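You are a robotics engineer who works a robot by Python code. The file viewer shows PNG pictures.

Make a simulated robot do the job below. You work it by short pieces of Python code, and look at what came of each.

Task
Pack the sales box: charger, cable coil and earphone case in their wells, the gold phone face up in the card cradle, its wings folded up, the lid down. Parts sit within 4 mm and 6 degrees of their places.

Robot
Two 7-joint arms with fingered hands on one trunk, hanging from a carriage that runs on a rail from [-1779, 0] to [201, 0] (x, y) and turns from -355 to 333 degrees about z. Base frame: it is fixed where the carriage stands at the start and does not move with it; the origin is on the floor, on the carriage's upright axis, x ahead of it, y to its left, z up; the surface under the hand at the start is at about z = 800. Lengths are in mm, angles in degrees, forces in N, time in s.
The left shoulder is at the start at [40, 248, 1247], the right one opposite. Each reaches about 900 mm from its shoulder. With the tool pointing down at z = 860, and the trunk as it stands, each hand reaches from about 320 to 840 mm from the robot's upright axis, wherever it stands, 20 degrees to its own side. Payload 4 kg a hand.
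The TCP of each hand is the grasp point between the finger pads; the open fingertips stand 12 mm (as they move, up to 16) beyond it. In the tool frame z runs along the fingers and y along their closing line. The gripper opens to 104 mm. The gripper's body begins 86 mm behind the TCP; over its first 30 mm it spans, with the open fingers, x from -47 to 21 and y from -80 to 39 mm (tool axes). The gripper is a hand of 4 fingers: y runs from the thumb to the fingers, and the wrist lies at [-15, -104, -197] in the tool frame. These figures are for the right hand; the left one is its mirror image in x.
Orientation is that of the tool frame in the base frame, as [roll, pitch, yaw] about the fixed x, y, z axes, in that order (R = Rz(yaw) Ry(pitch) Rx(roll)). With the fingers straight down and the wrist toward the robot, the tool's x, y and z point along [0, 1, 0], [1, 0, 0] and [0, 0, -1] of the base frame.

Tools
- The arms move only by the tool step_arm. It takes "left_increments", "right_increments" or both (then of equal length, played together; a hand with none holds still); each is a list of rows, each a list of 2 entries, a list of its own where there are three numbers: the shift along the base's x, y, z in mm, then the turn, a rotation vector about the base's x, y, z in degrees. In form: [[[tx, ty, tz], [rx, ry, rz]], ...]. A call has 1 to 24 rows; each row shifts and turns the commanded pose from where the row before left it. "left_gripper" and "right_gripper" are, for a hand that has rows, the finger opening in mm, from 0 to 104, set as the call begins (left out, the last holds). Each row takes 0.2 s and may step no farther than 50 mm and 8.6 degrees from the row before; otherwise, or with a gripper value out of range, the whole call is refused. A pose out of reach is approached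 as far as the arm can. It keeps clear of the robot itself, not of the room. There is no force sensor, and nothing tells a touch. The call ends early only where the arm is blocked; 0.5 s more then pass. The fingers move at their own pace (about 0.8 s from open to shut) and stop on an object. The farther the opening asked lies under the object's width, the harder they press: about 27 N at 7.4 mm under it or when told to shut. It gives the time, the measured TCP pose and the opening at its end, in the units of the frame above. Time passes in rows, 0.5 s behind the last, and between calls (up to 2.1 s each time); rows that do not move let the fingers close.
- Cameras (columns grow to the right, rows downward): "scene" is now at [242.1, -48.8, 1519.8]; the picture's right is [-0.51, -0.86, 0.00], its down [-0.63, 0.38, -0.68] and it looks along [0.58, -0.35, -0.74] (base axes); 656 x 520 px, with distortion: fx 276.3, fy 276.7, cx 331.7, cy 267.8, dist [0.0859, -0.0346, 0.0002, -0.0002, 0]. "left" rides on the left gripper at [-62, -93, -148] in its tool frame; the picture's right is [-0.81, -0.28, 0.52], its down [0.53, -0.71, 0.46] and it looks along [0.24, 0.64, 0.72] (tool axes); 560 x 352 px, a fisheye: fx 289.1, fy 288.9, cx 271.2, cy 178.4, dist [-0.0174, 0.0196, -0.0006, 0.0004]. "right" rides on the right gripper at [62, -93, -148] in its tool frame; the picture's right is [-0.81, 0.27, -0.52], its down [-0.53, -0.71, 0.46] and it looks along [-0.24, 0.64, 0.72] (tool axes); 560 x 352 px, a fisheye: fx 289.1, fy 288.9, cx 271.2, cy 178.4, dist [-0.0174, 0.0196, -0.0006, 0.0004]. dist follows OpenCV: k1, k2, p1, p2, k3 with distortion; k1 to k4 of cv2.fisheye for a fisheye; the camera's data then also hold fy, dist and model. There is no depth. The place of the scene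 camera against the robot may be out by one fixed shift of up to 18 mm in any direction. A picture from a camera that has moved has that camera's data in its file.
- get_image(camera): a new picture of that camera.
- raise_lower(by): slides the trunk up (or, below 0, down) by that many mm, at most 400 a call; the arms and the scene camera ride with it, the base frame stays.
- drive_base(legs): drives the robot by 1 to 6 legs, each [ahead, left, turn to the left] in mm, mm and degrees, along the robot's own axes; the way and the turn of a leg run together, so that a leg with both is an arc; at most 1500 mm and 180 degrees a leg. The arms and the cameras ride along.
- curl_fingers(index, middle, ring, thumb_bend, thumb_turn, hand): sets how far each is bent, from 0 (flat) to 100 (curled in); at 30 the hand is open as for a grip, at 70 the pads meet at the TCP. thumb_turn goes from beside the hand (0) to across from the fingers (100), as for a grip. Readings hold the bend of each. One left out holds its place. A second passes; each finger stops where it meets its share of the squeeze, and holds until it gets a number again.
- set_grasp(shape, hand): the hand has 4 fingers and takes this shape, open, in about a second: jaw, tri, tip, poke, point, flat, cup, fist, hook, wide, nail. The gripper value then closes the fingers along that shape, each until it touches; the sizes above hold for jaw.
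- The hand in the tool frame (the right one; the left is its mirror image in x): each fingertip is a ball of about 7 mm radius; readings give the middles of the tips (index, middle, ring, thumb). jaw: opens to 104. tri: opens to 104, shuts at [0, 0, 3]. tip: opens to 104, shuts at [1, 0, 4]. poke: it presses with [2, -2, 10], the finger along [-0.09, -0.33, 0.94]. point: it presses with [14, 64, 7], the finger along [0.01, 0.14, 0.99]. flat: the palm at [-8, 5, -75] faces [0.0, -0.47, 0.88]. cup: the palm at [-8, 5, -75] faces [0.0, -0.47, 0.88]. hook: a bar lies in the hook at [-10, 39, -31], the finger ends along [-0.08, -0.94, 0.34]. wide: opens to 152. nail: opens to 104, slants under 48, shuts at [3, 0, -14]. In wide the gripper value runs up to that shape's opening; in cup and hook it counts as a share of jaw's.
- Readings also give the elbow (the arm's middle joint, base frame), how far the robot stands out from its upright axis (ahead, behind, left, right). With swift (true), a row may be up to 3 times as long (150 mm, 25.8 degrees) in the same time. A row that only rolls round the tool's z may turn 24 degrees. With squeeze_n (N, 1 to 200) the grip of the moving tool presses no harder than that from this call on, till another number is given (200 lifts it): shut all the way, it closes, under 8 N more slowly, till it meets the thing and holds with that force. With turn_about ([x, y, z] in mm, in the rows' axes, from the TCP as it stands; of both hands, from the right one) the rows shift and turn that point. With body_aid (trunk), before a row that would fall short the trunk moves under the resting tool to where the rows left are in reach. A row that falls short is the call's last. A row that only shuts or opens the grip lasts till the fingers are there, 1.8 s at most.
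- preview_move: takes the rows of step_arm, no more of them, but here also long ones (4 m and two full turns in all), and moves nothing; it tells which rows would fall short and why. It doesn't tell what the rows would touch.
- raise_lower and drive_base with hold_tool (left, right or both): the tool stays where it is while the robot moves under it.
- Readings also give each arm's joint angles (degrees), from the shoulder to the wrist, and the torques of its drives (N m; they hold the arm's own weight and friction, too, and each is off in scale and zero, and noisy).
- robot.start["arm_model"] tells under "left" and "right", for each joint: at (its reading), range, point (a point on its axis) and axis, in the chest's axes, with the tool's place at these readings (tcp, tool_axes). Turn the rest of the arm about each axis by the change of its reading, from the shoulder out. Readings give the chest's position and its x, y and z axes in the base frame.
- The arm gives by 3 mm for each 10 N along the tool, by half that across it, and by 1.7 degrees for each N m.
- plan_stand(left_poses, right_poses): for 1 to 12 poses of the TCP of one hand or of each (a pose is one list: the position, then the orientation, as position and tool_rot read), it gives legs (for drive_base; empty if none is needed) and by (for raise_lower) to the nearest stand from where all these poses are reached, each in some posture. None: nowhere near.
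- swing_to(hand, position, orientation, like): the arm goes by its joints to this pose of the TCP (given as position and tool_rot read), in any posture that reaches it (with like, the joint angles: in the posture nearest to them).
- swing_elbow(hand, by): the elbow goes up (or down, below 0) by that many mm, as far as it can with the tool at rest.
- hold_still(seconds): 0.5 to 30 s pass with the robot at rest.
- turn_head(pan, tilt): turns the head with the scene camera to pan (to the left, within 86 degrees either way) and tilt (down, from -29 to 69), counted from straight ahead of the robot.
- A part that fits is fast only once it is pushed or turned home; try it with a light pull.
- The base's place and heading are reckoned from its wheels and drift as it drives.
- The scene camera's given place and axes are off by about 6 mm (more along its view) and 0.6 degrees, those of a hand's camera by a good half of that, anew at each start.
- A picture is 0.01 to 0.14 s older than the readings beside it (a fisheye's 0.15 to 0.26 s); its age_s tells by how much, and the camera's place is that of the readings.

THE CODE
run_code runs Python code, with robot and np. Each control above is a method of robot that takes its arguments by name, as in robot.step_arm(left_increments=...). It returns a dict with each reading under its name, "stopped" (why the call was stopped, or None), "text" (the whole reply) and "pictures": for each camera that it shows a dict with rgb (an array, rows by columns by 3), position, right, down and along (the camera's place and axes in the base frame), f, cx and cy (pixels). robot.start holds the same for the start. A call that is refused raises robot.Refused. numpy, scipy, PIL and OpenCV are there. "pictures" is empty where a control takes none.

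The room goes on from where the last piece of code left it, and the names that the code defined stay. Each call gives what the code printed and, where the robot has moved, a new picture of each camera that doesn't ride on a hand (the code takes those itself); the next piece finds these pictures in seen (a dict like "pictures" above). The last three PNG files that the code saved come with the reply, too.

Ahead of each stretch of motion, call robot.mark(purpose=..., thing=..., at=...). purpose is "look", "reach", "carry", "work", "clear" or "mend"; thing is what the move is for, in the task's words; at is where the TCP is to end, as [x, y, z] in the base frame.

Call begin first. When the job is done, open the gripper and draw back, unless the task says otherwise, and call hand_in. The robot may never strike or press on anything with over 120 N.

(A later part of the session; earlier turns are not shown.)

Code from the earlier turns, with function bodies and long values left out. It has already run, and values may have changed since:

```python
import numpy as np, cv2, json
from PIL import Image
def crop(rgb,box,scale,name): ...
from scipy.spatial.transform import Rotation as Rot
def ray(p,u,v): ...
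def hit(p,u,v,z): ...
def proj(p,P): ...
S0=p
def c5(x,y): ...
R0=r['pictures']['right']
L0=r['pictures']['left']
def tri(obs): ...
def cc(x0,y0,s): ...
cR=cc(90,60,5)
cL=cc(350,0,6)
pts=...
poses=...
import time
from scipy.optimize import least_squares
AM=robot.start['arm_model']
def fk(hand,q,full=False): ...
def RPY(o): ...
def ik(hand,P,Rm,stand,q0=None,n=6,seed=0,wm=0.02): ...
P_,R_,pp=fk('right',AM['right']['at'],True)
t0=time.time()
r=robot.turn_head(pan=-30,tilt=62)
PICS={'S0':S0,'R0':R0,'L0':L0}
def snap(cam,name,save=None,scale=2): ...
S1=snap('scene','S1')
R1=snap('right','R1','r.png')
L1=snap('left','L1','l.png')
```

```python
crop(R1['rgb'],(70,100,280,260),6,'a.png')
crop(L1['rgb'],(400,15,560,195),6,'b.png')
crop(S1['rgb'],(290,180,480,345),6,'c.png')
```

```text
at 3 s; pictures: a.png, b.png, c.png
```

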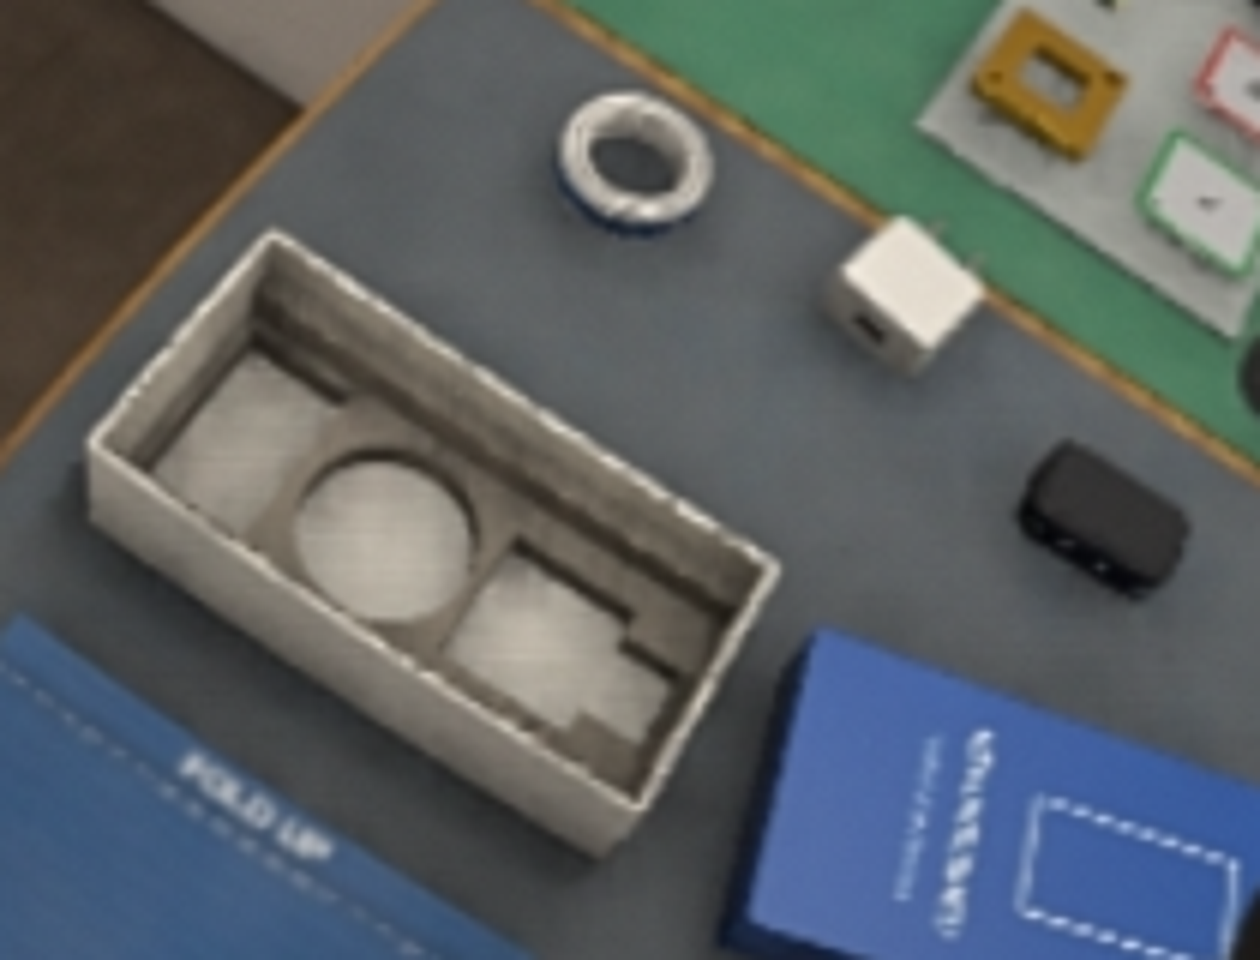

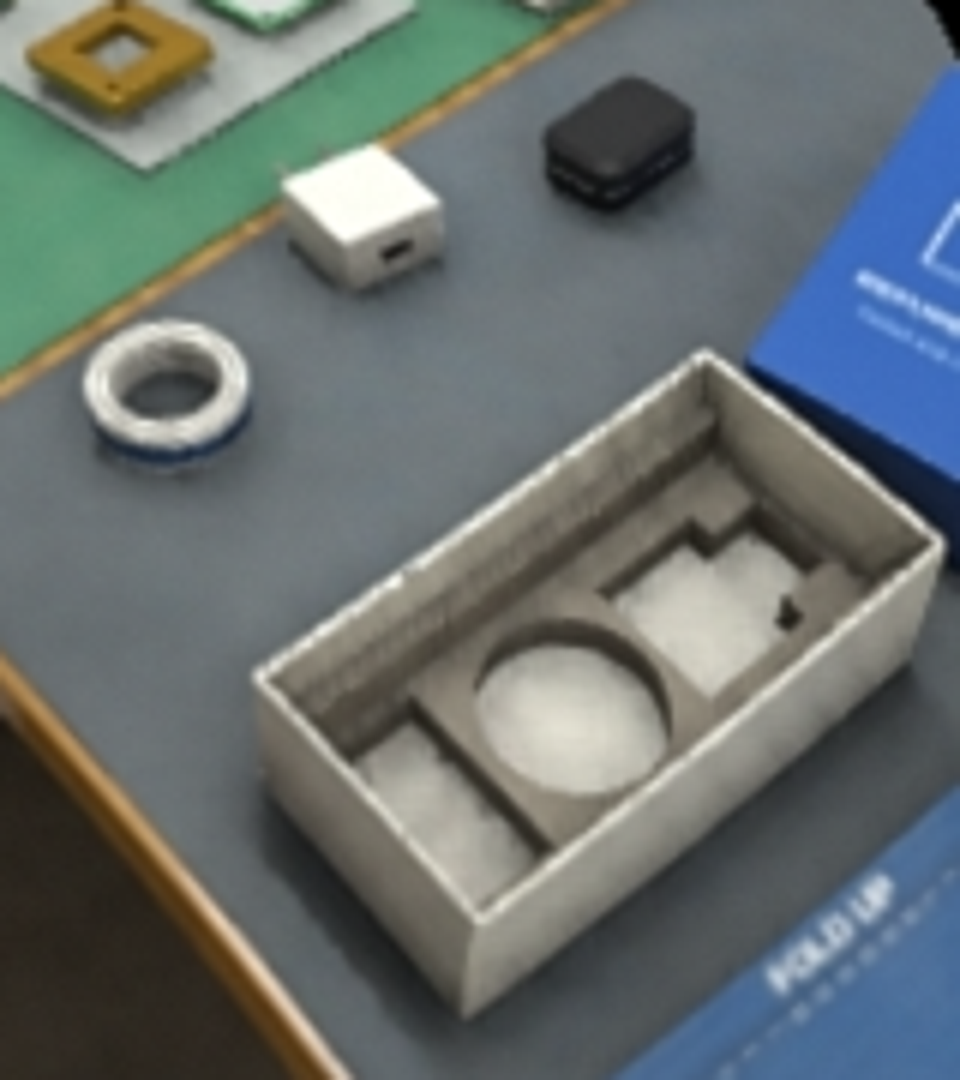

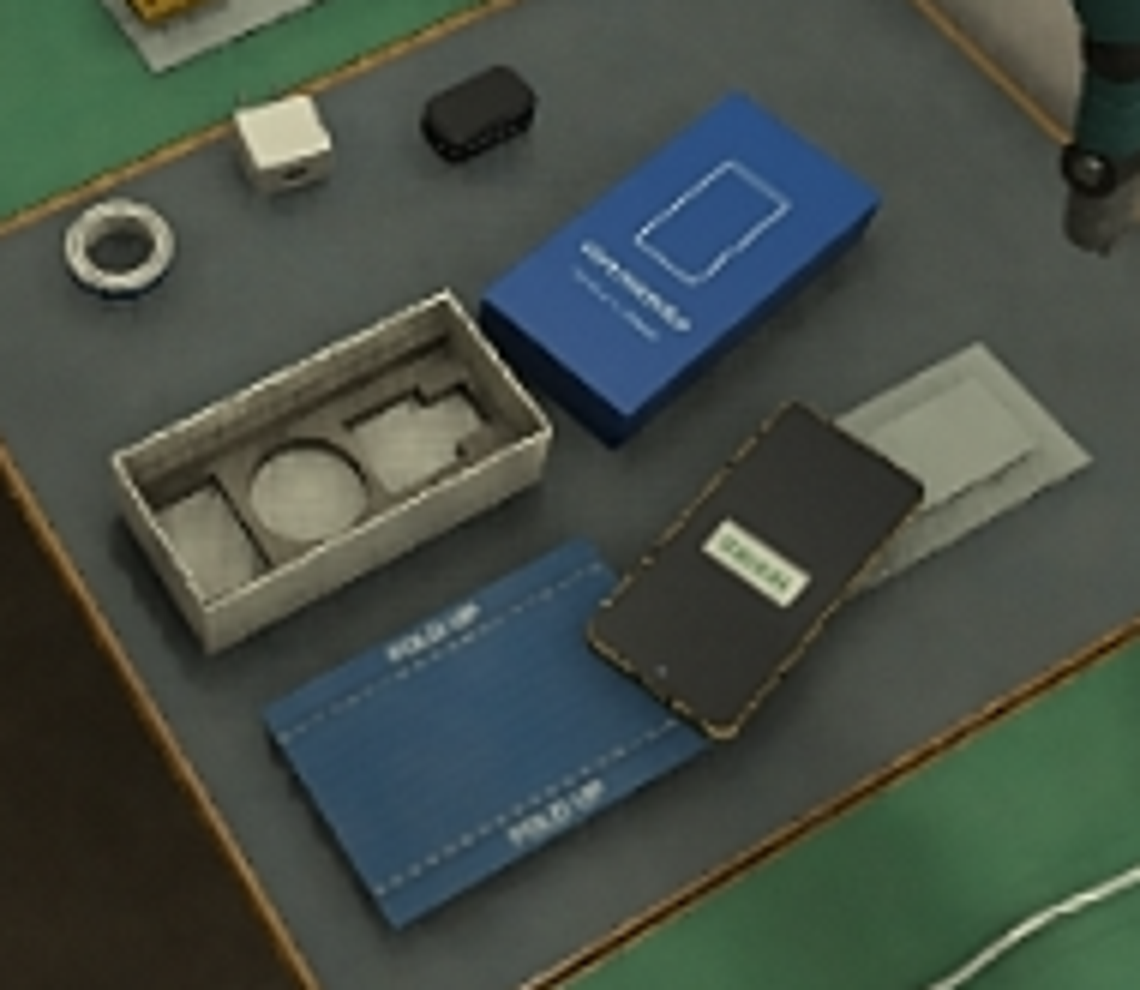

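```python
OBS={}
def add(view,c,d):
    for n,xy in d.items(): OBS.setdefault(n,{})[view]=c(*xy)
for n,(a,b,c) in pts.items():
    if n in('p1','p2','p3','p4','chg','case'): continue
    add('S0',c5,{n:a});add('R0',cR,{n:b});add('L0',cL,{n:c})
c2x=cc(0,0,2)
add('S0',c5,dict(t2=(395,910),t1=(95,330),tray=(292,202),l2=(695,205),l3=(795,272),g1=(868,368),g2=(946,443)))
add('R0',c2x,dict(t2=(147,346),t1=(387,110)));add('L0',c2x,dict(t2=(912,393),t1=(660,111)))
add('R0',cR,dict(tray=(806,98)));add('L0',cL,dict(tray=(142,90),g1=(1197,157)))
add('R1',cc(70,100,6),dict(b1=(272,231),b2=(778,568),b3=(641,807),b4=(90,441),b4b=(90,516),b3b=(600,858),l1=(820,629),l4=(745,918),c1=(19,616),h1=(900,216),h2=(985,291),h3=(927,348),h4=(838,270),coil=(636,157),tray=(918,124)))
add('R1',c2x,dict(c2=(319,521),c4=(71,514),t2=(8,540),t1=(301,186),lab=(352,607)))
add('L1',cc(400,15,6),dict(b1=(257,677),b2=(704,352),b3=(942,542),b4=(477,921),b4b=(465,1020),l1=(749,362),h1=(282,185),h2=(372,144),h3=(442,202),h4=(347,243),coil=(167,383),tray=(145,169)))
add('L1',c2x,dict(c1=(993,400),c4=(1082,528),t2=(1061,629),t1=(749,191)))
add('S1',cc(290,180,6),dict(b1=(114,459),b2=(445,291),b3=(550,430),b4=(207,610),b4b=(212,655),l1=(483,298),l2=(738,91),l3=(880,197),l4=(623,417),l4b=(614,449),c1=(262,713),c2=(584,535),c4=(396,930),h1=(236,115),h2=(308,97),h3=(331,146),h4=(259,167),coil=(119,243),tray=(156,72),lab=(756,563),g1=(979,342),g2=(1093,459)))
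CAL={'S':np.zeros(6),'R':np.zeros(6),'L':np.zeros(6)}; VOFF={}
def corr(p,c,v=None):
    A=np.stack([p['right'],p['down'],p['along']],1); q=dict(p)
    pos=np.array(p['position'])+A@c[:3]; A=A@Rot.from_rotvec(np.radians(c[3:6])).as_matrix()
    if v is not None:
        pos=pos+v[:3]; A=Rot.from_rotvec(np.radians(v[3:6])).as_matrix()@A
    q['position']=pos;q['right'],q['down'],q['along']=A.T; return q
def V(name): return corr(PICS[name],CAL[name[0]],VOFF.get(name))
def BA(verbose=True):
    names=[n for n in OBS if len(OBS[n])>=2]; views=sorted({v for n in names for v in OBS[n]})
    X0=np.array([tri([(V(v),uv) for v,uv in OBS[n].items()])[0] for n in names])
    byv={v:([i for i,n in enumerate(names) if v in OBS[n]],np.array([OBS[n][v] for n in names if v in OBS[n]])) for v in views}
    nv=len(views)
    def f(x):
        cal=dict(zip('SRL',x[:18].reshape(3,6))); vo=x[18:18+6*nv].reshape(nv,6); X=x[18+6*nv:].reshape(-1,3); res=[]
        for k,v in enumerate(views):
            idx,uv=byv[v]; res.append(((proj(corr(PICS[v],cal[v[0]],vo[k]),X[idx])-uv)/0.4).ravel())
            sg=np.array([2,2,.7,.1,.1,.25]) if v[1:]=='0' else np.array([.5,.5,.5,.08,.08,.08])
            res.append(vo[k]/sg)
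        res+= [cal['S']/[9,9,10,.5,.5,.5],cal['R']/[2.5,2.5,3,.3,.3,.3],cal['L']/[2.5,2.5,3,.3,.3,.3]]
        return np.concatenate(res)
    x0=np.r_[CAL['S'],CAL['R'],CAL['L'],np.concatenate([VOFF.get(v,np.zeros(6)) for v in views]),X0.ravel()]
    s_=least_squares(f,x0,loss='soft_l1',f_scale=2); x=s_.x
    for k,c in zip('SRL',x[:18].reshape(3,6)): CAL[k]=c
    for k,v in enumerate(views): VOFF[v]=x[18+6*k:24+6*k]
    X=dict(zip(names,x[18+6*nv:].reshape(-1,3)))
    if verbose:
        print(CAL); print({v:VOFF[v] for v in views})
        for n in names: print(n,X[n].round(1),{v:round(float(np.linalg.norm(proj(V(v),X[n])[0]-uv)),1) for v,uv in OBS[n].items()})
    return X
X=BA()
```

```text
{'S': array([ 1.88, -1.55, 20.78, -0.58, -0.18,  0.28]), 'R': array([-1.75, -0.07, -0.22, -0.07, -0.11, -0.11]), 'L': array([-0.42, -1.47, -3.4 ,  0.37,  0.01, -0.26])}
{'L0': array([-0.56,  0.12,  0.17, -0.03, -0.05, -0.09]), 'L1': array([ 0.03, -0.04,  0.01, -0.  ,  0.01,  0.01]), 'R0': array([-1.33, -1.04,  0.12, -0.02,  0.04,  0.13]), 'R1': array([ 0.06,  0.12, -0.09,  0.01, -0.01, -0.01]), 'S0': array([-1.96,  1.25, -0.14,  0.04,  0.06, -0.01]), 'S1': array([ 0.14, -0.1 ,  0.01, -0.01, -0.03, -0.  ])}
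b1 [ 780.7 -170.1  846.4] {'S0': 0.3, 'R0': 0.2, 'L0': 0.3, 'R1': 0.1, 'L1': 0.2, 'S1': 0.2}
b2 [ 781.9 -345.6  845.6] {'S0': 0.4, 'R0': 0.3, 'L0': 0.4, 'R1': 0.4, 'L1': 0.2, 'S1': 0.3}
b3 [ 696.8 -345.3  845.4] {'S0': 0.3, 'R0': 0.3, 'L0': 0.4, 'R1': 0.6, 'L1': 0.2, 'S1': 0.3}
b4 [ 696.4 -170.1  845.4] {'S0': 0.4, 'R0': 0.6, 'L0': 0.2, 'R1': 0.4, 'L1': 0.2, 'S1': 0.0}
b4b [ 694.9 -169.2  802.4] {'S0': 0.2, 'R0': 0.5, 'L0': 0.7, 'R1': 0.5, 'L1': 0.3, 'S1': 0.4}
b3b [ 694.8 -344.4  802.7] {'S0': 0.4, 'R0': 0.1, 'L0': 0.1, 'R1': 0.1}
c1 [ 656.2 -173.7  814.1] {'S0': 0.2, 'R0': 0.0, 'L0': 0.5, 'R1': 0.3, 'L1': 0.1, 'S1': 0.4}
c2 [ 656.5 -342.2  812.1] {'S0': 0.5, 'R0': 0.3, 'L0': 0.2, 'R1': 0.4, 'S1': 0.3}
c4 [ 549.8 -174.   812.2] {'S0': 0.1, 'R0': 0.6, 'L0': 0.3, 'R1': 0.1, 'L1': 0.5, 'S1': 0.3}
l1 [ 779.9 -366.3  830.6] {'S0': 0.2, 'R0': 0.3, 'L0': 0.4, 'R1': 0.2, 'L1': 0.2, 'S1': 0.4}
l4 [ 690.9 -383.6  831.6] {'S0': 0.5, 'R0': 0.2, 'L0': 0.2, 'R1': 0.3, 'S1': 0.2}
l4b [ 692.3 -385.5  800.3] {'S0': 0.2, 'R0': 0.2, 'L0': 0.3, 'S1': 0.3}
lab [ 605.6 -394.8  819.5] {'S0': 0.2, 'R0': 0.2, 'L0': 0.3, 'R1': 0.3, 'S1': 0.3}
coil [ 903.4 -235.4  815.2] {'S0': 0.3, 'R0': 0.4, 'L0': 0.3, 'R1': 0.2, 'L1': 0.2, 'S1': 0.4}
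t2 [ 503.5 -135.4  794. ] {'S0': 0.4, 'R0': 1.1, 'L0': 0.5, 'R1': 0.8, 'L1': 0.8}
t1 [ 956.1 -139.4  798. ] {'S0': 0.1, 'R0': 0.5, 'L0': 0.3, 'R1': 0.4, 'L1': 0.2}
tray [1002.3 -308.8  803.8] {'S0': 0.5, 'R0': 0.1, 'L0': 0.2, 'R1': 0.2, 'L1': 0.2, 'S1': 0.1}
l2 [ 819.8 -546.1  829. ] {'S0': 0.1, 'S1': 0.1}
l3 [ 735.9 -571.4  819.4] {'S0': 0.0, 'S1': 0.0}
g1 [ 651.2 -568.   803.6] {'S0': 0.1, 'L0': 0.1, 'S1': 0.1}
g2 [ 574.7 -563.3  810.6] {'S0': 0.0, 'S1': 0.0}
h1 [ 940.5 -322.3  822.9] {'R1': 0.1, 'L1': 0.1, 'S1': 0.2}
h2 [ 934.6 -361.2  821.8] {'R1': 0.1, 'L1': 0.5, 'S1': 0.5}
h3 [ 896.4 -353.7  824.2] {'R1': 0.0, 'L1': 0.2, 'S1': 0.4}
h4 [ 902.3 -314.8  825.4] {'R1': 0.1, 'L1': 0.2, 'S1': 0.4}
at 3 s; pictures: none, as the robot has not moved
```

```python
from PIL import ImageDraw
def ortho(view,z,xr,yr,s=6,grid=10,gain=1.0):
    # picture: up = +x, left = +y
    p=V(view) if isinstance(view,str) else view
    W=int((yr[1]-yr[0])*s);H=int((xr[1]-xr[0])*s)
    yy=yr[1]-(np.arange(W)+.5)/s; xx=xr[1]-(np.arange(H)+.5)/s
    Y,Xx=np.meshgrid(yy,xx); 
    P=np.stack([Xx.ravel(),Y.ravel(),np.full(Xx.size,z,float)],1)
    uv=proj2(p,P).astype(np.float32).reshape(H,W,2)
    im=cv2.remap(p['rgb'],uv[...,0],uv[...,1],cv2.INTER_CUBIC)
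    im=np.clip(im.astype(float)*gain,0,255).astype(np.uint8)
    im=Image.fromarray(im); d=ImageDraw.Draw(im)
    if grid:
        for x in range(int(np.ceil(xr[0]/grid)*grid),int(xr[1])+1,grid):
            for y in range(int(np.ceil(yr[0]/grid)*grid),int(yr[1])+1,grid):
                u=(yr[1]-y)*s;v=(xr[1]-x)*s; d.line([u-2,v,u+2,v],fill=(255,0,0));d.line([u,v-2,u,v+2],fill=(255,0,0))
            d.text((2,(xr[1]-x)*s-5),str(x),fill=(255,255,0))
        for y in range(int(np.ceil(yr[0]/grid)*grid),int(yr[1])+1,grid): d.text(((yr[1]-y)*s-12,2),str(y),fill=(255,255,0))
    return im
def proj2(p,P):
    if p['model']!='radial': return proj(p,P)
    P=np.atleast_2d(np.array(P,float))-np.array(p['position'])
    x=P@p['right']/(P@p['along']);y=P@p['down']/(P@p['along']);r2=x*x+y*y;k=p['dist']
    f=1+k[0]*r2+k[1]*r2**2+k[4]*r2**3
    return np.stack([p['f']*(x*f+2*k[2]*x*y+k[3]*(r2+2*x*x))+p['cx'],p['fy']*(y*f+k[2]*(r2+2*y*y)+2*k[3]*x*y)+p['cy']],1)
def stack(ims,name,vert=True):
    if vert:
        o=Image.new('RGB',(max(i.width for i in ims),sum(i.height for i in ims)));y=0
        for i in ims:o.paste(i,(0,y));y+=i.height
    else:
        o=Image.new('RGB',(sum(i.width for i in ims),max(i.height for i in ims)));y=0
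        for i in ims:o.paste(i,(y,0));y+=i.width
    o.save(name)
for nm,a,b,c in [('w1',(516,536),(597,590),(344,425)),('w2',(636,611),(697,515),(413,387)),('w3',(619,642),(718,540),(425,405)),('w4',(352,400),(413,695),(216,474)),('w5',(436,660),(712,712),(392,498))]:
    print(nm,tri([(V('R1'),cc(70,100,6)(*a)),(V('L1'),cc(400,15,6)(*b)),(V('S1'),cc(290,180,6)(*c))]))
stack([ortho(v,811,(685,795),(-360,-160),s=6) for v in('R1','L1')],'a.png')
stack([ortho(v,820,(860,970),(-480,-200),s=4.5) for v in('R1','L1')],'b.png')
```

```text
w1 (array([ 759.64, -277.07,  816.65]), array([0.12, 0.62, 0.73]))
w2 (array([ 759.2 , -317.22,  818.6 ]), array([0.87, 1.15, 1.87]))
w3 (array([ 750.02, -317.77,  815.39]), array([0.77, 1.11, 1.57]))
w4 (array([ 767.87, -213.38,  814.69]), array([0.05, 0.72, 0.74]))
w5 (array([ 715.59, -277.02,  812.68]), array([0.21, 0.73, 0.94]))
at 3 s; pictures: a.png, b.png
```

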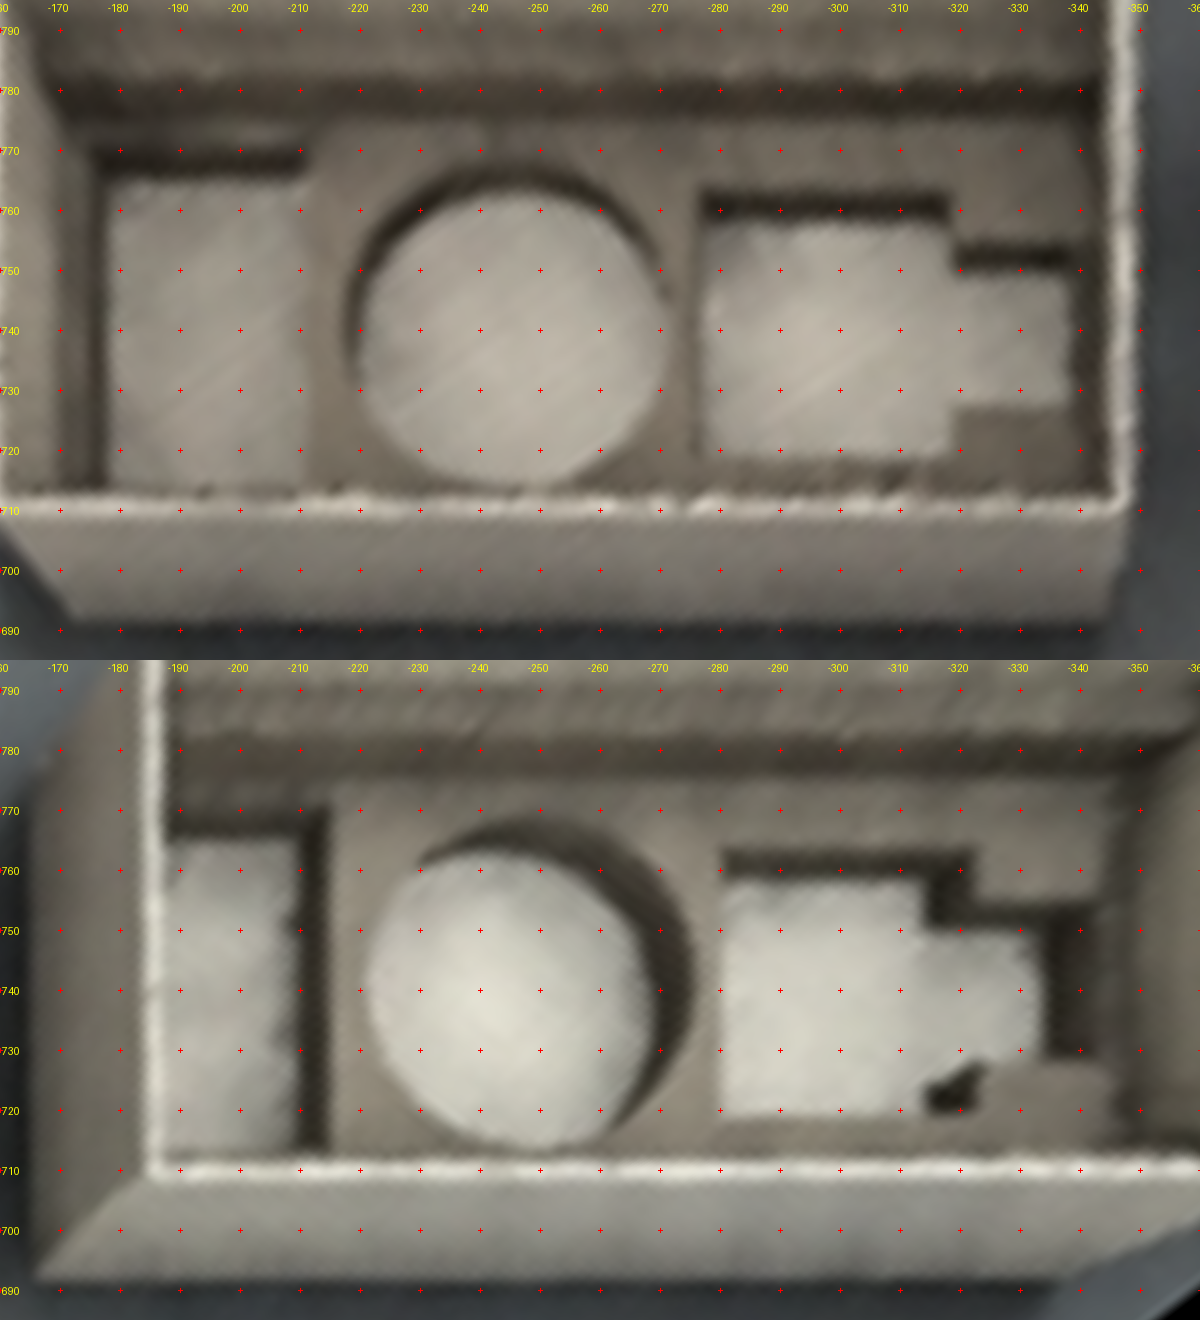

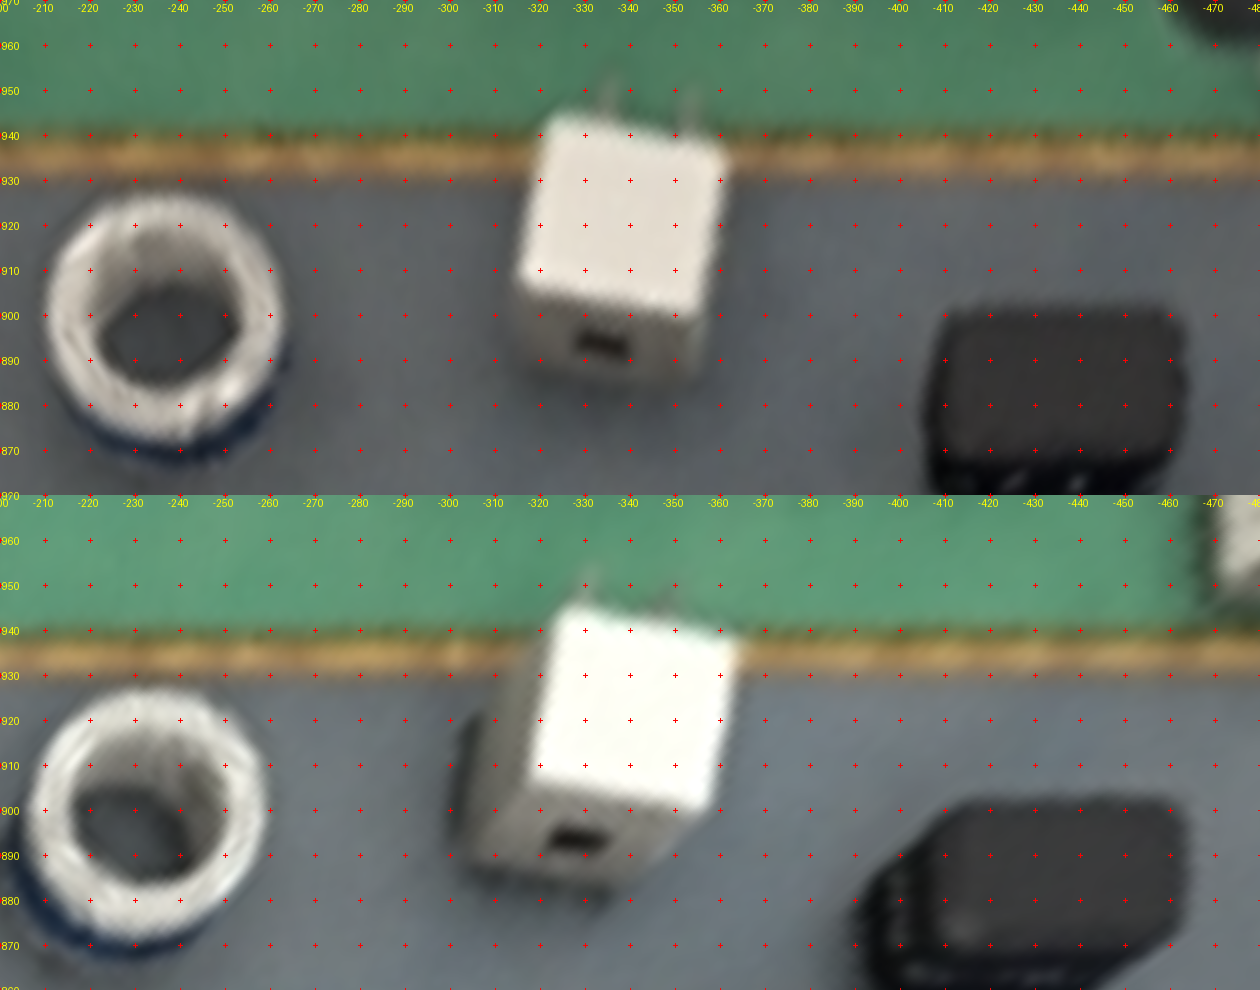

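```python
AX={h:np.array(AM[h]['axis'])/np.linalg.norm(AM[h]['axis'],axis=1)[:,None] for h in AM}
def rod(a,t):
    K=np.array([[0,-a[2],a[1]],[a[2],0,-a[0]],[-a[1],a[0],0]]); return np.eye(3)+np.sin(t)*K+(1-np.cos(t))*K@K
def fkj(hand,q):
    m=AM[hand]; R=np.eye(3); t=np.zeros(3); pts=[];ax=[]
    for i in range(7):
        a=AX[hand][i]; pnt=np.array(m['point'][i]); pts.append(R@pnt+t); ax.append(R@a)
        Ri=rod(a,np.radians(q[i]-m['at'][i])); t=R@(pnt-Ri@pnt)+t; R=R@Ri
    P=R@np.array(m['tcp'])+t; Rt=R@np.array(m['tool_axes']).T; pts=np.array(pts);ax=np.array(ax)
    J=np.r_[np.cross(ax,P-pts).T,300*ax.T]*np.pi/180
    return P,Rt,J,pts
def ik2(hand,P,Rm,stand,q0,it=40):
    x,hd,cz=stand; Rc=rod([0,0,1],np.radians(hd)); Pc=Rc.T@(np.array(P,float)-[x,0,cz]); Rmc=Rc.T@Rm
    rg=np.array(AM[hand]['range']); mid=rg.mean(1); half=(rg[:,1]-rg[:,0])/2; q=np.array(q0,float)
    for k in range(it):
        p_,R_,J,pts=fkj(hand,q); e=np.r_[Pc-p_,300*Rot.from_matrix(Rmc@R_.T).as_rotvec()]
        Ji=J.T@np.linalg.inv(J@J.T+0.05*np.eye(6)); dq=Ji@e
        if k<it-8: dq+=(np.eye(7)-Ji@J)@(-((q-mid)/half)**5*15)
        dq*=min(1,15/np.abs(dq).max()); q=np.clip(q+dq,rg[:,0],rg[:,1])
    return np.linalg.norm(e),np.min(np.minimum(q-rg[:,0],rg[:,1]-q)),q,Rc@pts[3]+[x,0,cz]
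def TR(th,tx=0,ty=0): return RPY([180,0,90+th])@Rot.from_euler('xy',[tx,ty],degrees=True).as_matrix()
qn=np.array([40,50,-45,80,55,-45,10.])
def chk(P,th,st,hand='right',qn=qn):
    q=qn
    for t in np.linspace(0,th,5): e,m,q,el=ik2(hand,P,TR(t),st,q,it=20)
    e,m,q,el=ik2(hand,P,TR(th),st,q); return e,m,q,el
PL=[((918,-338,820),79),((918,-338,890),79),((738,-298,826),0),((903,-235,815),45),((738,-245,826),45),((738,-245,826),-45),((883,-436,820),90),((883,-436,820),-90),((738,-194,826),90),((738,-194,826),-90),((738,-194,826),0),((605,-395,820),18),((603,-258,820),0),((603,-258,880),0)]
for st in [(198,0,1248),(198,12,1248),(198,20,1248),(198,15,1190),(198,25,1248)]:
    print(st)
    for P,th in PL:
        e,m,q,el=chk(P,th,st); print('  ',P,th,round(e,1),round(m),q.round(),el.round())
```

```text
(198, 0, 1248)
   (918, -338, 820) 79 57.8 0 [  70.   15.  -39.    2.   80.  -77. -105.] [ 528. -343. 1133.]
   (918, -338, 890) 79 40.2 15 [ 70.  21. -40.  17.  81. -83. -94.] [ 551. -319. 1193.]
   (738, -298, 826) 0 0.0 39 [ 26.  57. -48. 105.  30. -56.  48.] [ 344. -507. 1081.]
   (903, -235, 815) 45 0.0 42 [ 53.  23. -46.  44.  74. -53. -45.] [ 496. -357. 1081.]
   (738, -245, 826) 45 0.0 48 [ 35.  55. -54.  96.  70. -45. -16.] [ 373. -499. 1090.]
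   (738, -245, 826) -45 0.0 21 [ 30.  36. -50. 101.   8. -94.  88.] [ 393. -420. 1019.]
   (883, -436, 820) 90 73.3 5 [  68.   24.  -39.    7.   79.  -88. -117.] [ 506. -392. 1132.]
   (883, -436, 820) -90 0.0 19 [ 62.  15. -43.  21.   7. -80.  98.] [ 530. -310. 1118.]
   (738, -194, 826) 90 0.0 46 [ 45.  41. -55.  78.  92. -69. -70.] [ 434. -441. 1073.]
   (738, -194, 826) -90 0.0 6 [  22.  -13.  -11.   80.  -46. -109.   91.] [ 384. -171.  967.]
   (738, -194, 826) 0 0.0 38 [ 32.  44. -55. 106.  21. -66.  55.] [ 384. -458. 1045.]
   (605, -395, 820) 18 0.0 27 [  6.  90. -47. 117.  42. -21.  38.] [ 261. -573. 1230.]
   (603, -258, 820) 0 0.0 15 [  9.  67. -47. 129.  14. -60.  67.] [ 282. -538. 1104.]
   (603, -258, 880) 0 0.0 8 [ 15.  72. -46. 136.  22. -65.  67.] [ 290. -551. 1139.]
(198, 12, 1248)
   (918, -338, 820) 79 19.5 5 [  64.   31.  -33.    7.   82.  -79. -104.] [ 564. -353. 1119.]
   (918, -338, 890) 79 0.0 16 [ 66.  35. -38.  18.  86. -84. -96.] [ 580. -350. 1157.]
   (738, -298, 826) 0 0.0 30 [ 10.  77. -40. 114.  28. -48.  66.] [ 392. -531. 1160.]
   (903, -235, 815) 45 0.0 62 [ 40.  45. -43.  64.  78. -50. -34.] [ 504. -409. 1077.]
   (738, -245, 826) 45 0.0 38 [ 22.  75. -49. 106.  72. -33.  -7.] [ 411. -522. 1156.]
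   (738, -245, 826) -45 0.0 21 [ 21.  53. -45. 112.  16. -94. 100.] [ 435. -457. 1060.]
   (883, -436, 820) 90 40.4 15 [  58.   41.  -28.   17.   79.  -91. -115.] [ 578. -358. 1163.]
   (883, -436, 820) -90 0.0 23 [ 44.  40. -39.  54.  17. -92. 104.] [ 524. -383. 1078.]
   (738, -194, 826) 90 0.0 53 [ 29.  58. -44.  91.  96. -62. -67.] [ 453. -470. 1095.]
   (738, -194, 826) -90 0.0 7 [  15.  -13.    4.   93.  -53. -108.   86.] [ 382. -143.  949.]
   (738, -194, 826) 0 0.0 28 [ 19.  61. -46. 116.  21. -64.  67.] [ 422. -484. 1086.]
   (605, -395, 820) 18 0.0 22 [ 27. 106. -81. 122.  -9. -13.  96.] [ 334. -553. 1302.]
   (603, -258, 820) 0 0.0 9 [  1.  86. -50. 135.   5. -56.  94.] [ 376. -546. 1205.]
   (603, -258, 880) 0 0.0 1 [  9.  96. -51. 143.  14. -56.  94.] [ 374. -549. 1259.]
(198, 20, 1248)
   (918, -338, 820) 79 0.0 22 [ 50.  45. -27.  24.  88. -80. -98.] [ 585. -355. 1114.]
   (918, -338, 890) 79 0.0 33 [ 47.  54. -31.  42.  95. -82. -86.] [ 565. -398. 1128.]
   (738, -298, 826) 0 0.0 25 [  7.  93. -49. 119.  21. -40.  90.] [ 451. -518. 1245.]
   (903, -235, 815) 45 0.0 70 [ 29.  58. -38.  73.  83. -45. -30.] [ 516. -432. 1097.]
   (738, -245, 826) 45 0.0 33 [  7.  90. -44. 111.  72. -19.   3.] [ 455. -516. 1227.]
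   (738, -245, 826) -45 0.0 23 [ 11.  65. -39. 118.  21. -92. 109.] [ 468. -471. 1103.]
   (883, -436, 820) 90 22.2 2 [  60.   46.  -23.    4.   77.  -91. -123.] [ 575. -383. 1127.]
   (883, -436, 820) -90 0.0 23 [ 36.  56. -41.  65.  31. -92. 112.] [ 535. -415. 1100.]
   (738, -194, 826) 90 0.0 47 [ 12.  70. -33.  97. 103. -55. -68.] [ 472. -483. 1130.]
   (738, -194, 826) -90 0.0 3 [  47.   53.  -71.  101.   47. -112.  155.] [ 560. -391. 1108.]
   (738, -194, 826) 0 0.0 23 [  8.  73. -40. 121.  20. -61.  79.] [ 461. -494. 1141.]
   (605, -395, 820) 18 0.0 20 [  48.  114. -107.  124.  -26.  -12.  110.] [ 345. -538. 1314.]
   (603, -258, 820) 0 0.0 5 [  8.  97. -66. 139.  -4. -55. 112.] [ 442. -522. 1261.]
   (603, -258, 880) 0 33.1 0 [ 22. 106. -73. 144.   5. -53. 107.] [ 415. -525. 1311.]
(198, 15, 1190)
   (918, -338, 820) 79 0.0 26 [ 58.  42. -36.  28.  90. -83. -92.] [ 573. -369. 1078.]
   (918, -338, 890) 79 0.0 29 [ 61.  49. -42.  40.  96. -86. -83.] [ 563. -401. 1099.]
   (738, -298, 826) 0 0.0 22 [ 11.  91. -41. 122.  34. -47.  74.] [ 410. -536. 1180.]
   (903, -235, 815) 45 0.0 62 [ 39.  55. -41.  75.  79. -53. -27.] [ 509. -436. 1047.]
   (738, -245, 826) 45 0.0 30 [ 16.  86. -41. 114.  78. -32.  -3.] [ 417. -532. 1155.]
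   (738, -245, 826) -45 0.0 19 [ 34.  66. -56. 120.  29. -96. 108.] [ 473. -481. 1073.]
   (883, -436, 820) 90 16.8 1 [  70.   42.  -31.    3.   77.  -94. -120.] [ 570. -387. 1097.]
   (883, -436, 820) -90 0.0 19 [ 51.  55. -56.  66.  36. -96. 111.] [ 533. -427. 1074.]
   (738, -194, 826) 90 0.0 45 [ 26.  66. -37.  99. 100. -64. -62.] [ 459. -488. 1069.]
   (738, -194, 826) -90 0.0 7 [  76.   50.  -99.  102.   64. -108.  159.] [ 577. -392. 1131.]
   (738, -194, 826) 0 0.0 20 [ 22.  71. -45. 124.  28. -67.  71.] [ 444. -501. 1081.]
   (605, -395, 820) 18 0.0 14 [ 34. 118. -85. 130.   5. -10.  85.] [ 315. -538. 1295.]
   (603, -258, 820) 0 5.0 0 [ 13. 100. -59. 144.  11. -55. 100.] [ 393. -540. 1222.]
   (603, -258, 880) 0 76.8 0 [ 29. 109. -63. 144.  24. -53.  93.] [ 358. -541. 1266.]
(198, 25, 1248)
   (918, -338, 820) 79 0.0 34 [ 36.  53. -20.  36.  93. -79. -94.] [ 577. -376. 1101.]
   (918, -338, 890) 79 0.0 34 [ 34.  61. -21.  49.  98. -81. -84.] [ 564. -410. 1125.]
   (738, -298, 826) 0 0.0 23 [ 16. 100. -64. 121.  14. -37. 102.] [ 480. -500. 1280.]
   (903, -235, 815) 45 0.0 66 [ 19.  67. -34.  78.  88. -39. -29.] [ 527. -442. 1122.]
   (738, -245, 826) 45 0.0 30 [-15. 103. -34. 114.  35.  -5.  51.] [ 510. -482. 1296.]
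   (738, -245, 826) -45 0.0 23 [  5.  75. -37. 121.  25. -88. 118.] [ 499. -474. 1147.]
   (883, -436, 820) 90 12.7 17 [  43.   54.  -14.   19.   83.  -92. -117.] [ 615. -354. 1153.]
   (883, -436, 820) -90 0.0 26 [ 29.  65. -41.  70.  38. -89. 117.] [ 546. -428. 1124.]
   (738, -194, 826) 90 0.0 43 [ -8.  77. -17. 101. 109. -49. -70.] [ 488. -485. 1162.]
   (738, -194, 826) -90 0.0 4 [  42.   60.  -67.  105.   49. -111.  157.] [ 572. -395. 1117.]
   (738, -194, 826) 0 0.0 20 [  3.  84. -41. 124.  18. -57.  91.] [ 498. -487. 1193.]
   (605, -395, 820) 18 0.0 20 [  58.  122. -119.  124.  -31.  -10.  112.] [ 340. -527. 1314.]
   (603, -258, 820) 0 0.0 4 [ 13. 102. -77. 140.  -9. -55. 121.] [ 475. -502. 1284.]
   (603, -258, 880) 0 55.0 0 [ 29. 113. -85. 144.  -1. -51. 113.] [ 431. -509. 1334.]
at 3 s; pictures: none, as the robot has not moved
```

```python
robot.mark(purpose='reach',thing='charger',at=[918,-338,822])
r=robot.drive_base(legs=[[0,0,20]])
r=robot.set_grasp(shape='tri',hand='right'); print(r['text'])
ST=r
READ={}
def snap(cam,name,save=None,scale=2):
    r=robot.get_image(camera=cam); p=r['pictures'][cam]; PICS[name]=p; READ[name]=ST
    if save: Image.fromarray(p['rgb']).resize((p['rgb'].shape[1]*scale,p['rgb'].shape[0]*scale),Image.BICUBIC).save(save)
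    return p
S2=snap('scene','S2'); R2=snap('right','R2','r.png'); L2=snap('left','L2','l.png')
```

```text
time_s: 5.7
left_position: [613.7, 198.9, 1047.2]
left_tool_rot: [-179.9, 0.0, 109.9]
left_opening: 103.9
left_shape: jaw
left_bend: [30.0, 30.0, 30.0, 30.0, 97.0]
left_fingertips: [[-6.1, 58.1, 2.7], [10.4, 59.3, 4.0], [28.1, 60.6, -0.7], [-0.1, -58.9, 1.0]]
left_joint angles: [21.2, -10.0, -29.7, 125.4, -18.0, -115.0, 19.2]
left_joint torques: [11.92, -6.54, -0.26, 6.38, -0.23, 0.61, -0.1]
left_elbow: [307.0, 228.6, 959.9]
right_position: [724.5, -213.1, 1118.4]
right_tool_rot: [-180.0, 0.0, 110.0]
right_opening: 102.2
right_shape: tri
right_bend: [31.0, 30.0, 93.0, 30.0, 97.0]
right_fingertips: [[9.2, 57.6, 3.4], [-9.8, 59.4, 4.3], [-25.2, -6.8, -52.0], [-0.3, -58.7, 2.4]]
right_joint angles: [18.6, 127.8, -20.9, 134.2, 92.4, -36.1, 42.0]
right_joint torques: [4.44, 10.23, 6.76, -3.82, -0.23, 0.57, 0.03]
right_elbow: [381.8, -476.5, 1434.9]
trunk travel left (down, up): [-369.0, 394.0]
robot x, y, heading: [200.5, 0.0, 19.9]
stands out: [534.0, 94.0, 314.0, 593.0]
chest position: [198.3, 0.4, 1247.6]
chest axes: [[0.9399, 0.3415, 0.0], [-0.3415, 0.9399, 0.0], [0.0, 0.0, 1.0]]
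head pan, tilt: [-30.0, 62.0]
at 6 s; pictures: scene, r.png, l.png
```

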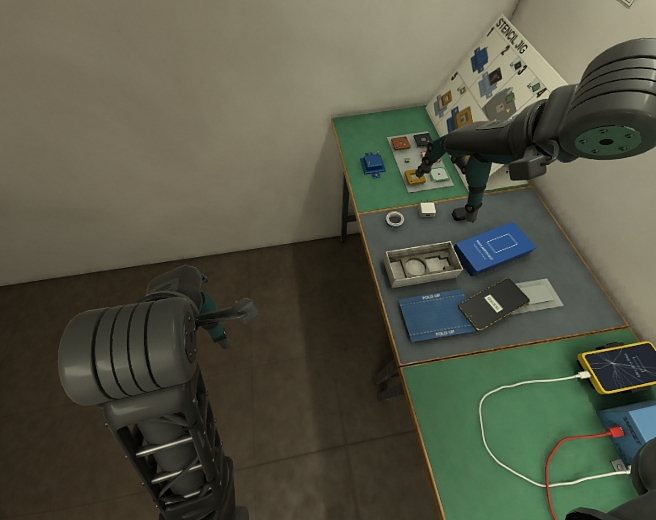

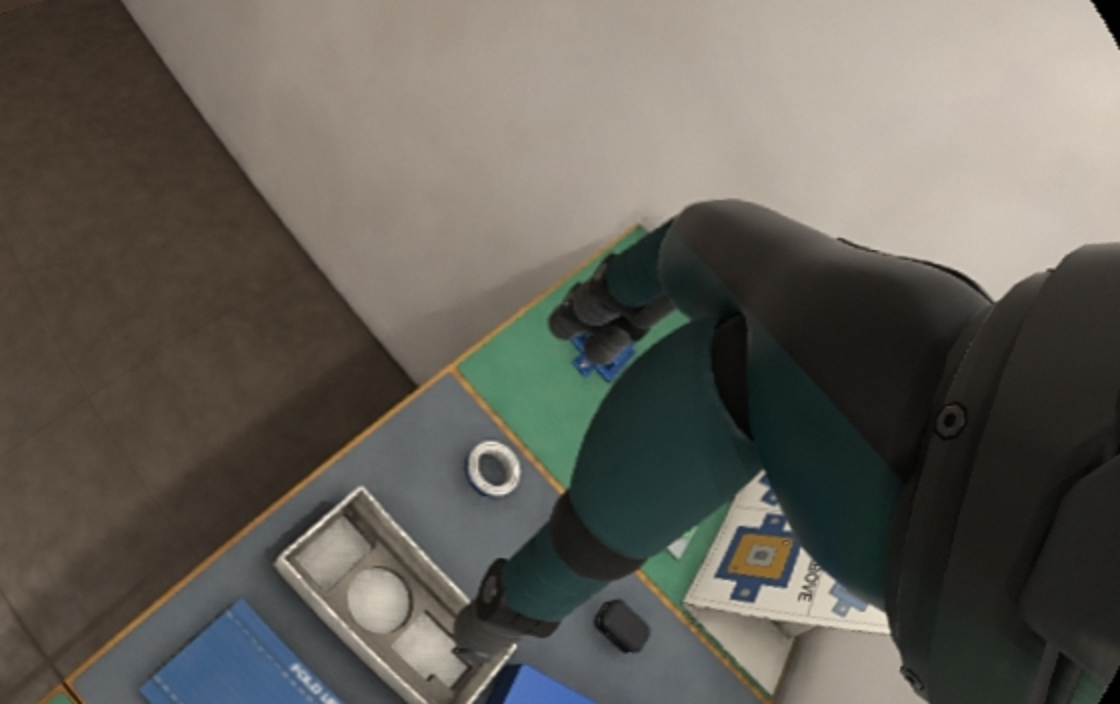

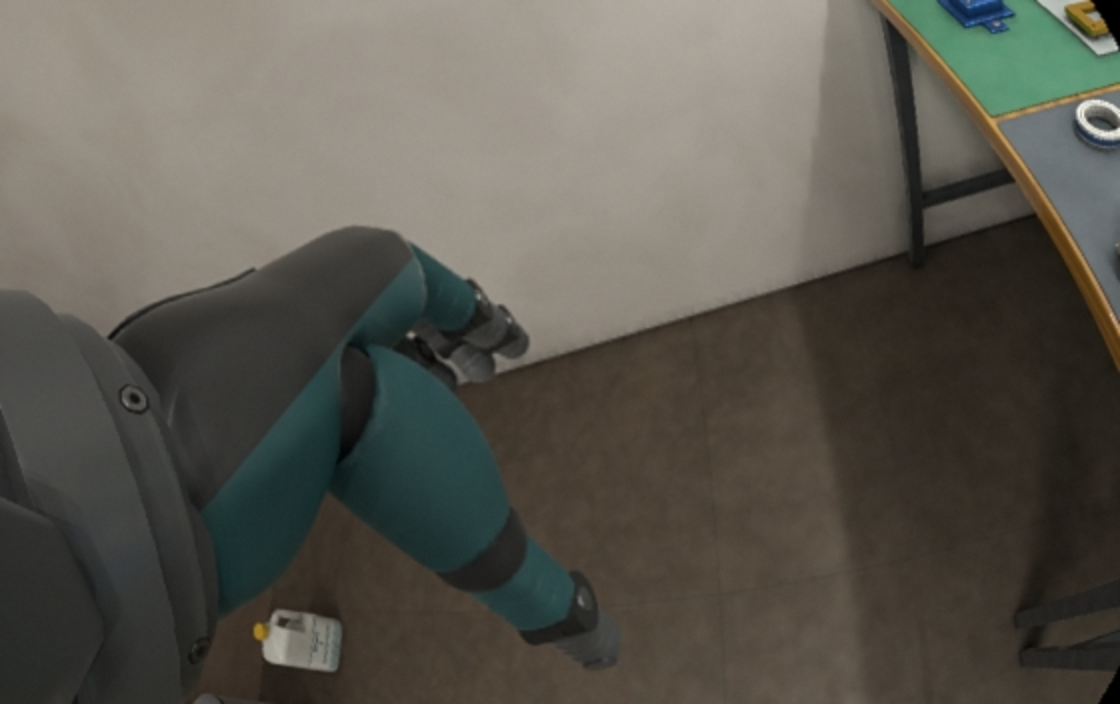

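```python
from scipy.spatial.transform import Slerp
def pose(hand='right',r=None):
    r=r or ST; return np.array(r[hand+'_position'],float),RPY(r[hand+'_tool_rot'])
def path(P0,R0_,wps,v=40,w=7.5,ease=True,blend=25,n=None):
    # wps: list of (P,R); returns rows along a corner-rounded path
    Ps=[np.array(P0,float)]+[np.array(p,float) for p,_ in wps]; Rs=[R0_]+[r for _,r in wps]
    dur=[max(np.linalg.norm(Ps[i+1]-Ps[i])/v,np.degrees(np.linalg.norm(Rot.from_matrix(Rs[i+1]@Rs[i].T).as_rotvec()))/w,1e-3) for i in range(len(wps))]
    T=np.r_[0,np.cumsum(dur)]; N=n or max(1,int(np.ceil(T[-1]+(1.5 if ease and T[-1]>1.5 else 0))))
    sp=np.ones(N)
    if ease and N>=4: sp[0]=sp[-1]=.4; sp[1]=min(sp[1],.85); sp[-2]=min(sp[-2],.85)
    ts=np.minimum(np.r_[0,np.cumsum(sp)]/sp.sum()*T[-1],T[-1])
    sl=Slerp(T,Rot.from_matrix(np.array(Rs))); PP=np.stack([np.interp(ts,T,[p[k] for p in Ps]) for k in range(3)],1); RR=sl(ts)
    return [[(PP[i+1]-PP[i]).round(3).tolist(),np.degrees((RR[i+1]*RR[i].inv()).as_rotvec()).round(3).tolist()] for i in range(N)]
def show(r,hand='right'):
    print('t',r['time_s'],'stopped',r['stopped'],'P',r[hand+'_position'],'R',r[hand+'_tool_rot'],'open',r[hand+'_opening'],'\n tips',r[hand+'_fingertips'],'bend',r[hand+'_bend'],'\n q',r[hand+'_joint angles'],'tq',r[hand+'_joint torques'],'elbow',r[hand+'_elbow'],'chest',r['chest position'])
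CMD={}
def go(wps,hand='right',g=None,v=40,w=7.5,pre=0,post=0,preview=False,meas=False,n=None,ease=True,**kw):
    global ST
    P0,R0_=pose(hand) if (meas or hand not in CMD) else CMD[hand]
    Z=[[0,0,0],[0,0,0]]
    rows=[Z]*pre+(path(P0,R0_,wps,v,w,n=n,ease=ease) if wps else [])+[Z]*post
    a={hand+'_increments':rows}
    if preview:
        r=robot.preview_move(**a); print(len(rows),r['text']); return r
    if g is not None: a[hand+'_gripper']=g
    r=robot.step_arm(**a,**kw); ST=r
    if wps: CMD[hand]=(np.array(wps[-1][0],float),wps[-1][1])
    show(r,hand); return r
print('board',tri([(V('S2'),(469,191)),(V('R2'),(342,302)),(V('R1'),(305,192))]))
print('board top near',tri([(V('S1'),(433,74)),(V('S0'),(374,152))]), 'bottom',tri([(V('S1'),(371,178)),(V('S0'),(335,228))]))
print('board top far',tri([(V('S1'),(349,6)),(V('S0'),(314,113))]))
def camat(P,Rm,hand='right'):
    p=dict(PICS['R2'] if hand=='right' else PICS['L2']); P2,R2_=pose(hand,READ['R2']); M=Rm@R2_.T
    p['position']=np.array(P)+M@(p['position']-P2)
    for k in('right','down','along'): p[k]=M@p[k]
    return p
for P,th in [((800,-270,990),45),((850,-310,940),60),((830,-300,950),50),((900,-335,890),79),((918,-338,870),79)]:
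    print(P,th,proj(camat(P,TR(th)),[X[k] for k in('b1','b2','b3','b4','h1','h3','coil')]).round().tolist())
go([((830,-300,950),TR(55)),((918,-338,880),TR(79)),((918,-338,820),TR(79))],preview=True)
```

```text
board (array([1126.08, -644.42,  606.66]), array([ 1.97, 17.23, 17.95]))
board top near (array([ 975.34, -652.6 , 1058.46]), array([0.7, 0.7])) bottom (array([ 943.36, -479.01,  826.75]), array([1.03, 1.03]))
board top far (array([1324.22, -613.27, 1083.46]), array([2.26, 2.26]))
(800, -270, 990) 45 [[156.0, 192.0], [212.0, 346.0], [134.0, 375.0], [83.0, 204.0], [301.0, 280.0], [287.0, 313.0], [253.0, 231.0]]
(850, -310, 940) 60 [[144.0, 127.0], [145.0, 307.0], [41.0, 303.0], [66.0, 116.0], [286.0, 275.0], [257.0, 308.0], [243.0, 205.0]]
(830, -300, 950) 50 [[139.0, 148.0], [178.0, 326.0], [81.0, 346.0], [59.0, 151.0], [295.0, 268.0], [275.0, 303.0], [245.0, 208.0]]
(900, -335, 890) 79 [[169.0, 59.0], [85.0, 205.0], [-9.0, 157.0], [101.0, 30.0], [272.0, 257.0], [221.0, 277.0], [247.0, 169.0]]
(918, -338, 870) 79 [[160.0, 36.0], [62.0, 178.0], [-32.0, 129.0], [92.0, 8.0], [266.0, 242.0], [209.0, 262.0], [240.0, 149.0]]
12 every row is in reach
right fingertips at the last pose, as now bent (base frame): [[920.0, -279.0, 817.0], [938.0, -282.0, 816.0], [941.0, -349.0, 872.0], [907.0, -396.0, 818.0]]
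at 6 s; pictures: scene
```

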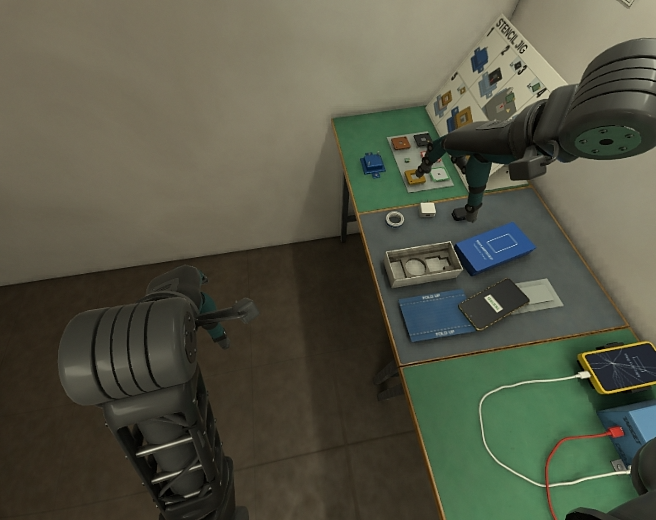

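```python
r=go([((845,-308,935),TR(60))],g=56)
R3=snap('right','R3','r.png'); S3=snap('scene','S3')
```

```text
t 7.8 stopped None P [845.3, -307.4, 933.9] R [180.0, -0.2, 150.1] open 55.1 
 tips [[7.2, 35.1, 3.8], [-9.2, 34.7, 3.6], [-24.7, -7.5, -54.7], [0.2, -36.0, 2.9]] bend [48.0, 49.0, 95.0, 49.0, 100.0] 
 q [20.7, 81.7, -30.8, 87.0, 111.0, -53.0, -50.8] tq [8.18, 14.87, 9.64, 1.8, 0.4, 0.54, -0.01] elbow [473.3, -502.8, 1198.8] chest [198.3, 0.4, 1247.6]
at 8 s; pictures: scene, r.png
```

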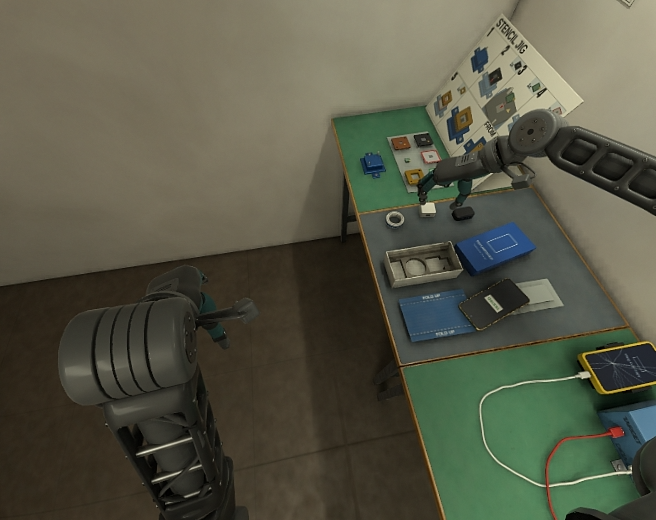

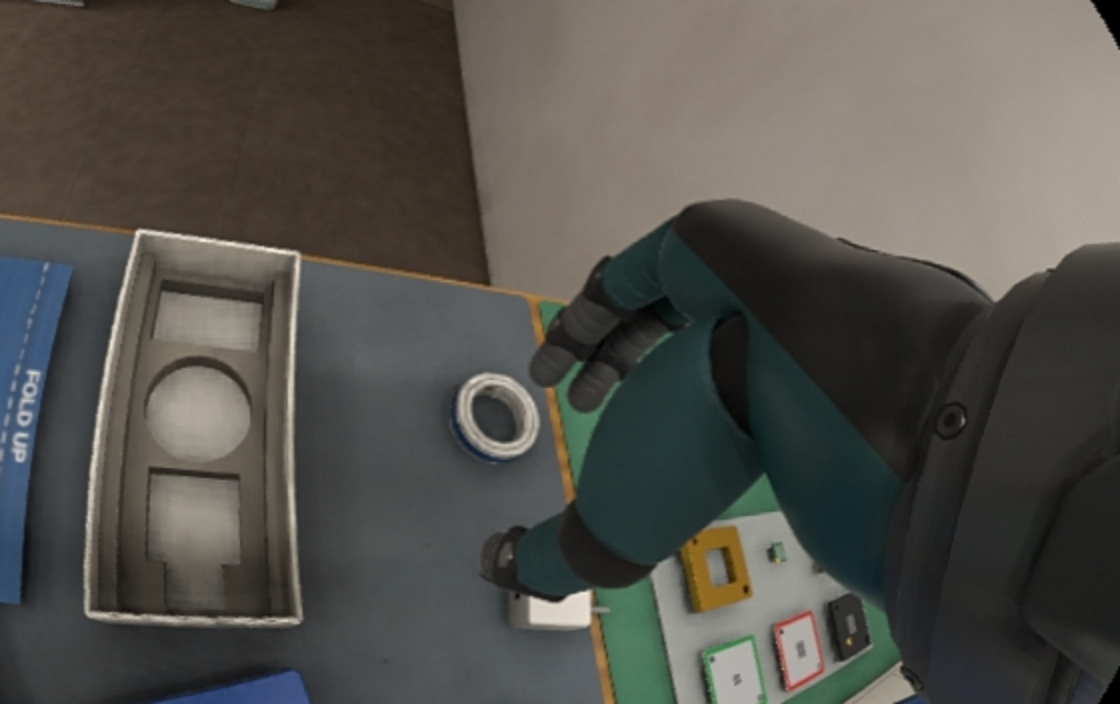

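```python
crop(R3['rgb'],(10,105,190,325),6,'a.png')
crop(R2['rgb'],(60,205,280,352),6,'b.png')
crop(R3['rgb'],(210,130,370,330),6,'c.png')
```

```text
at 8 s; pictures: a.png, b.png, c.png
```

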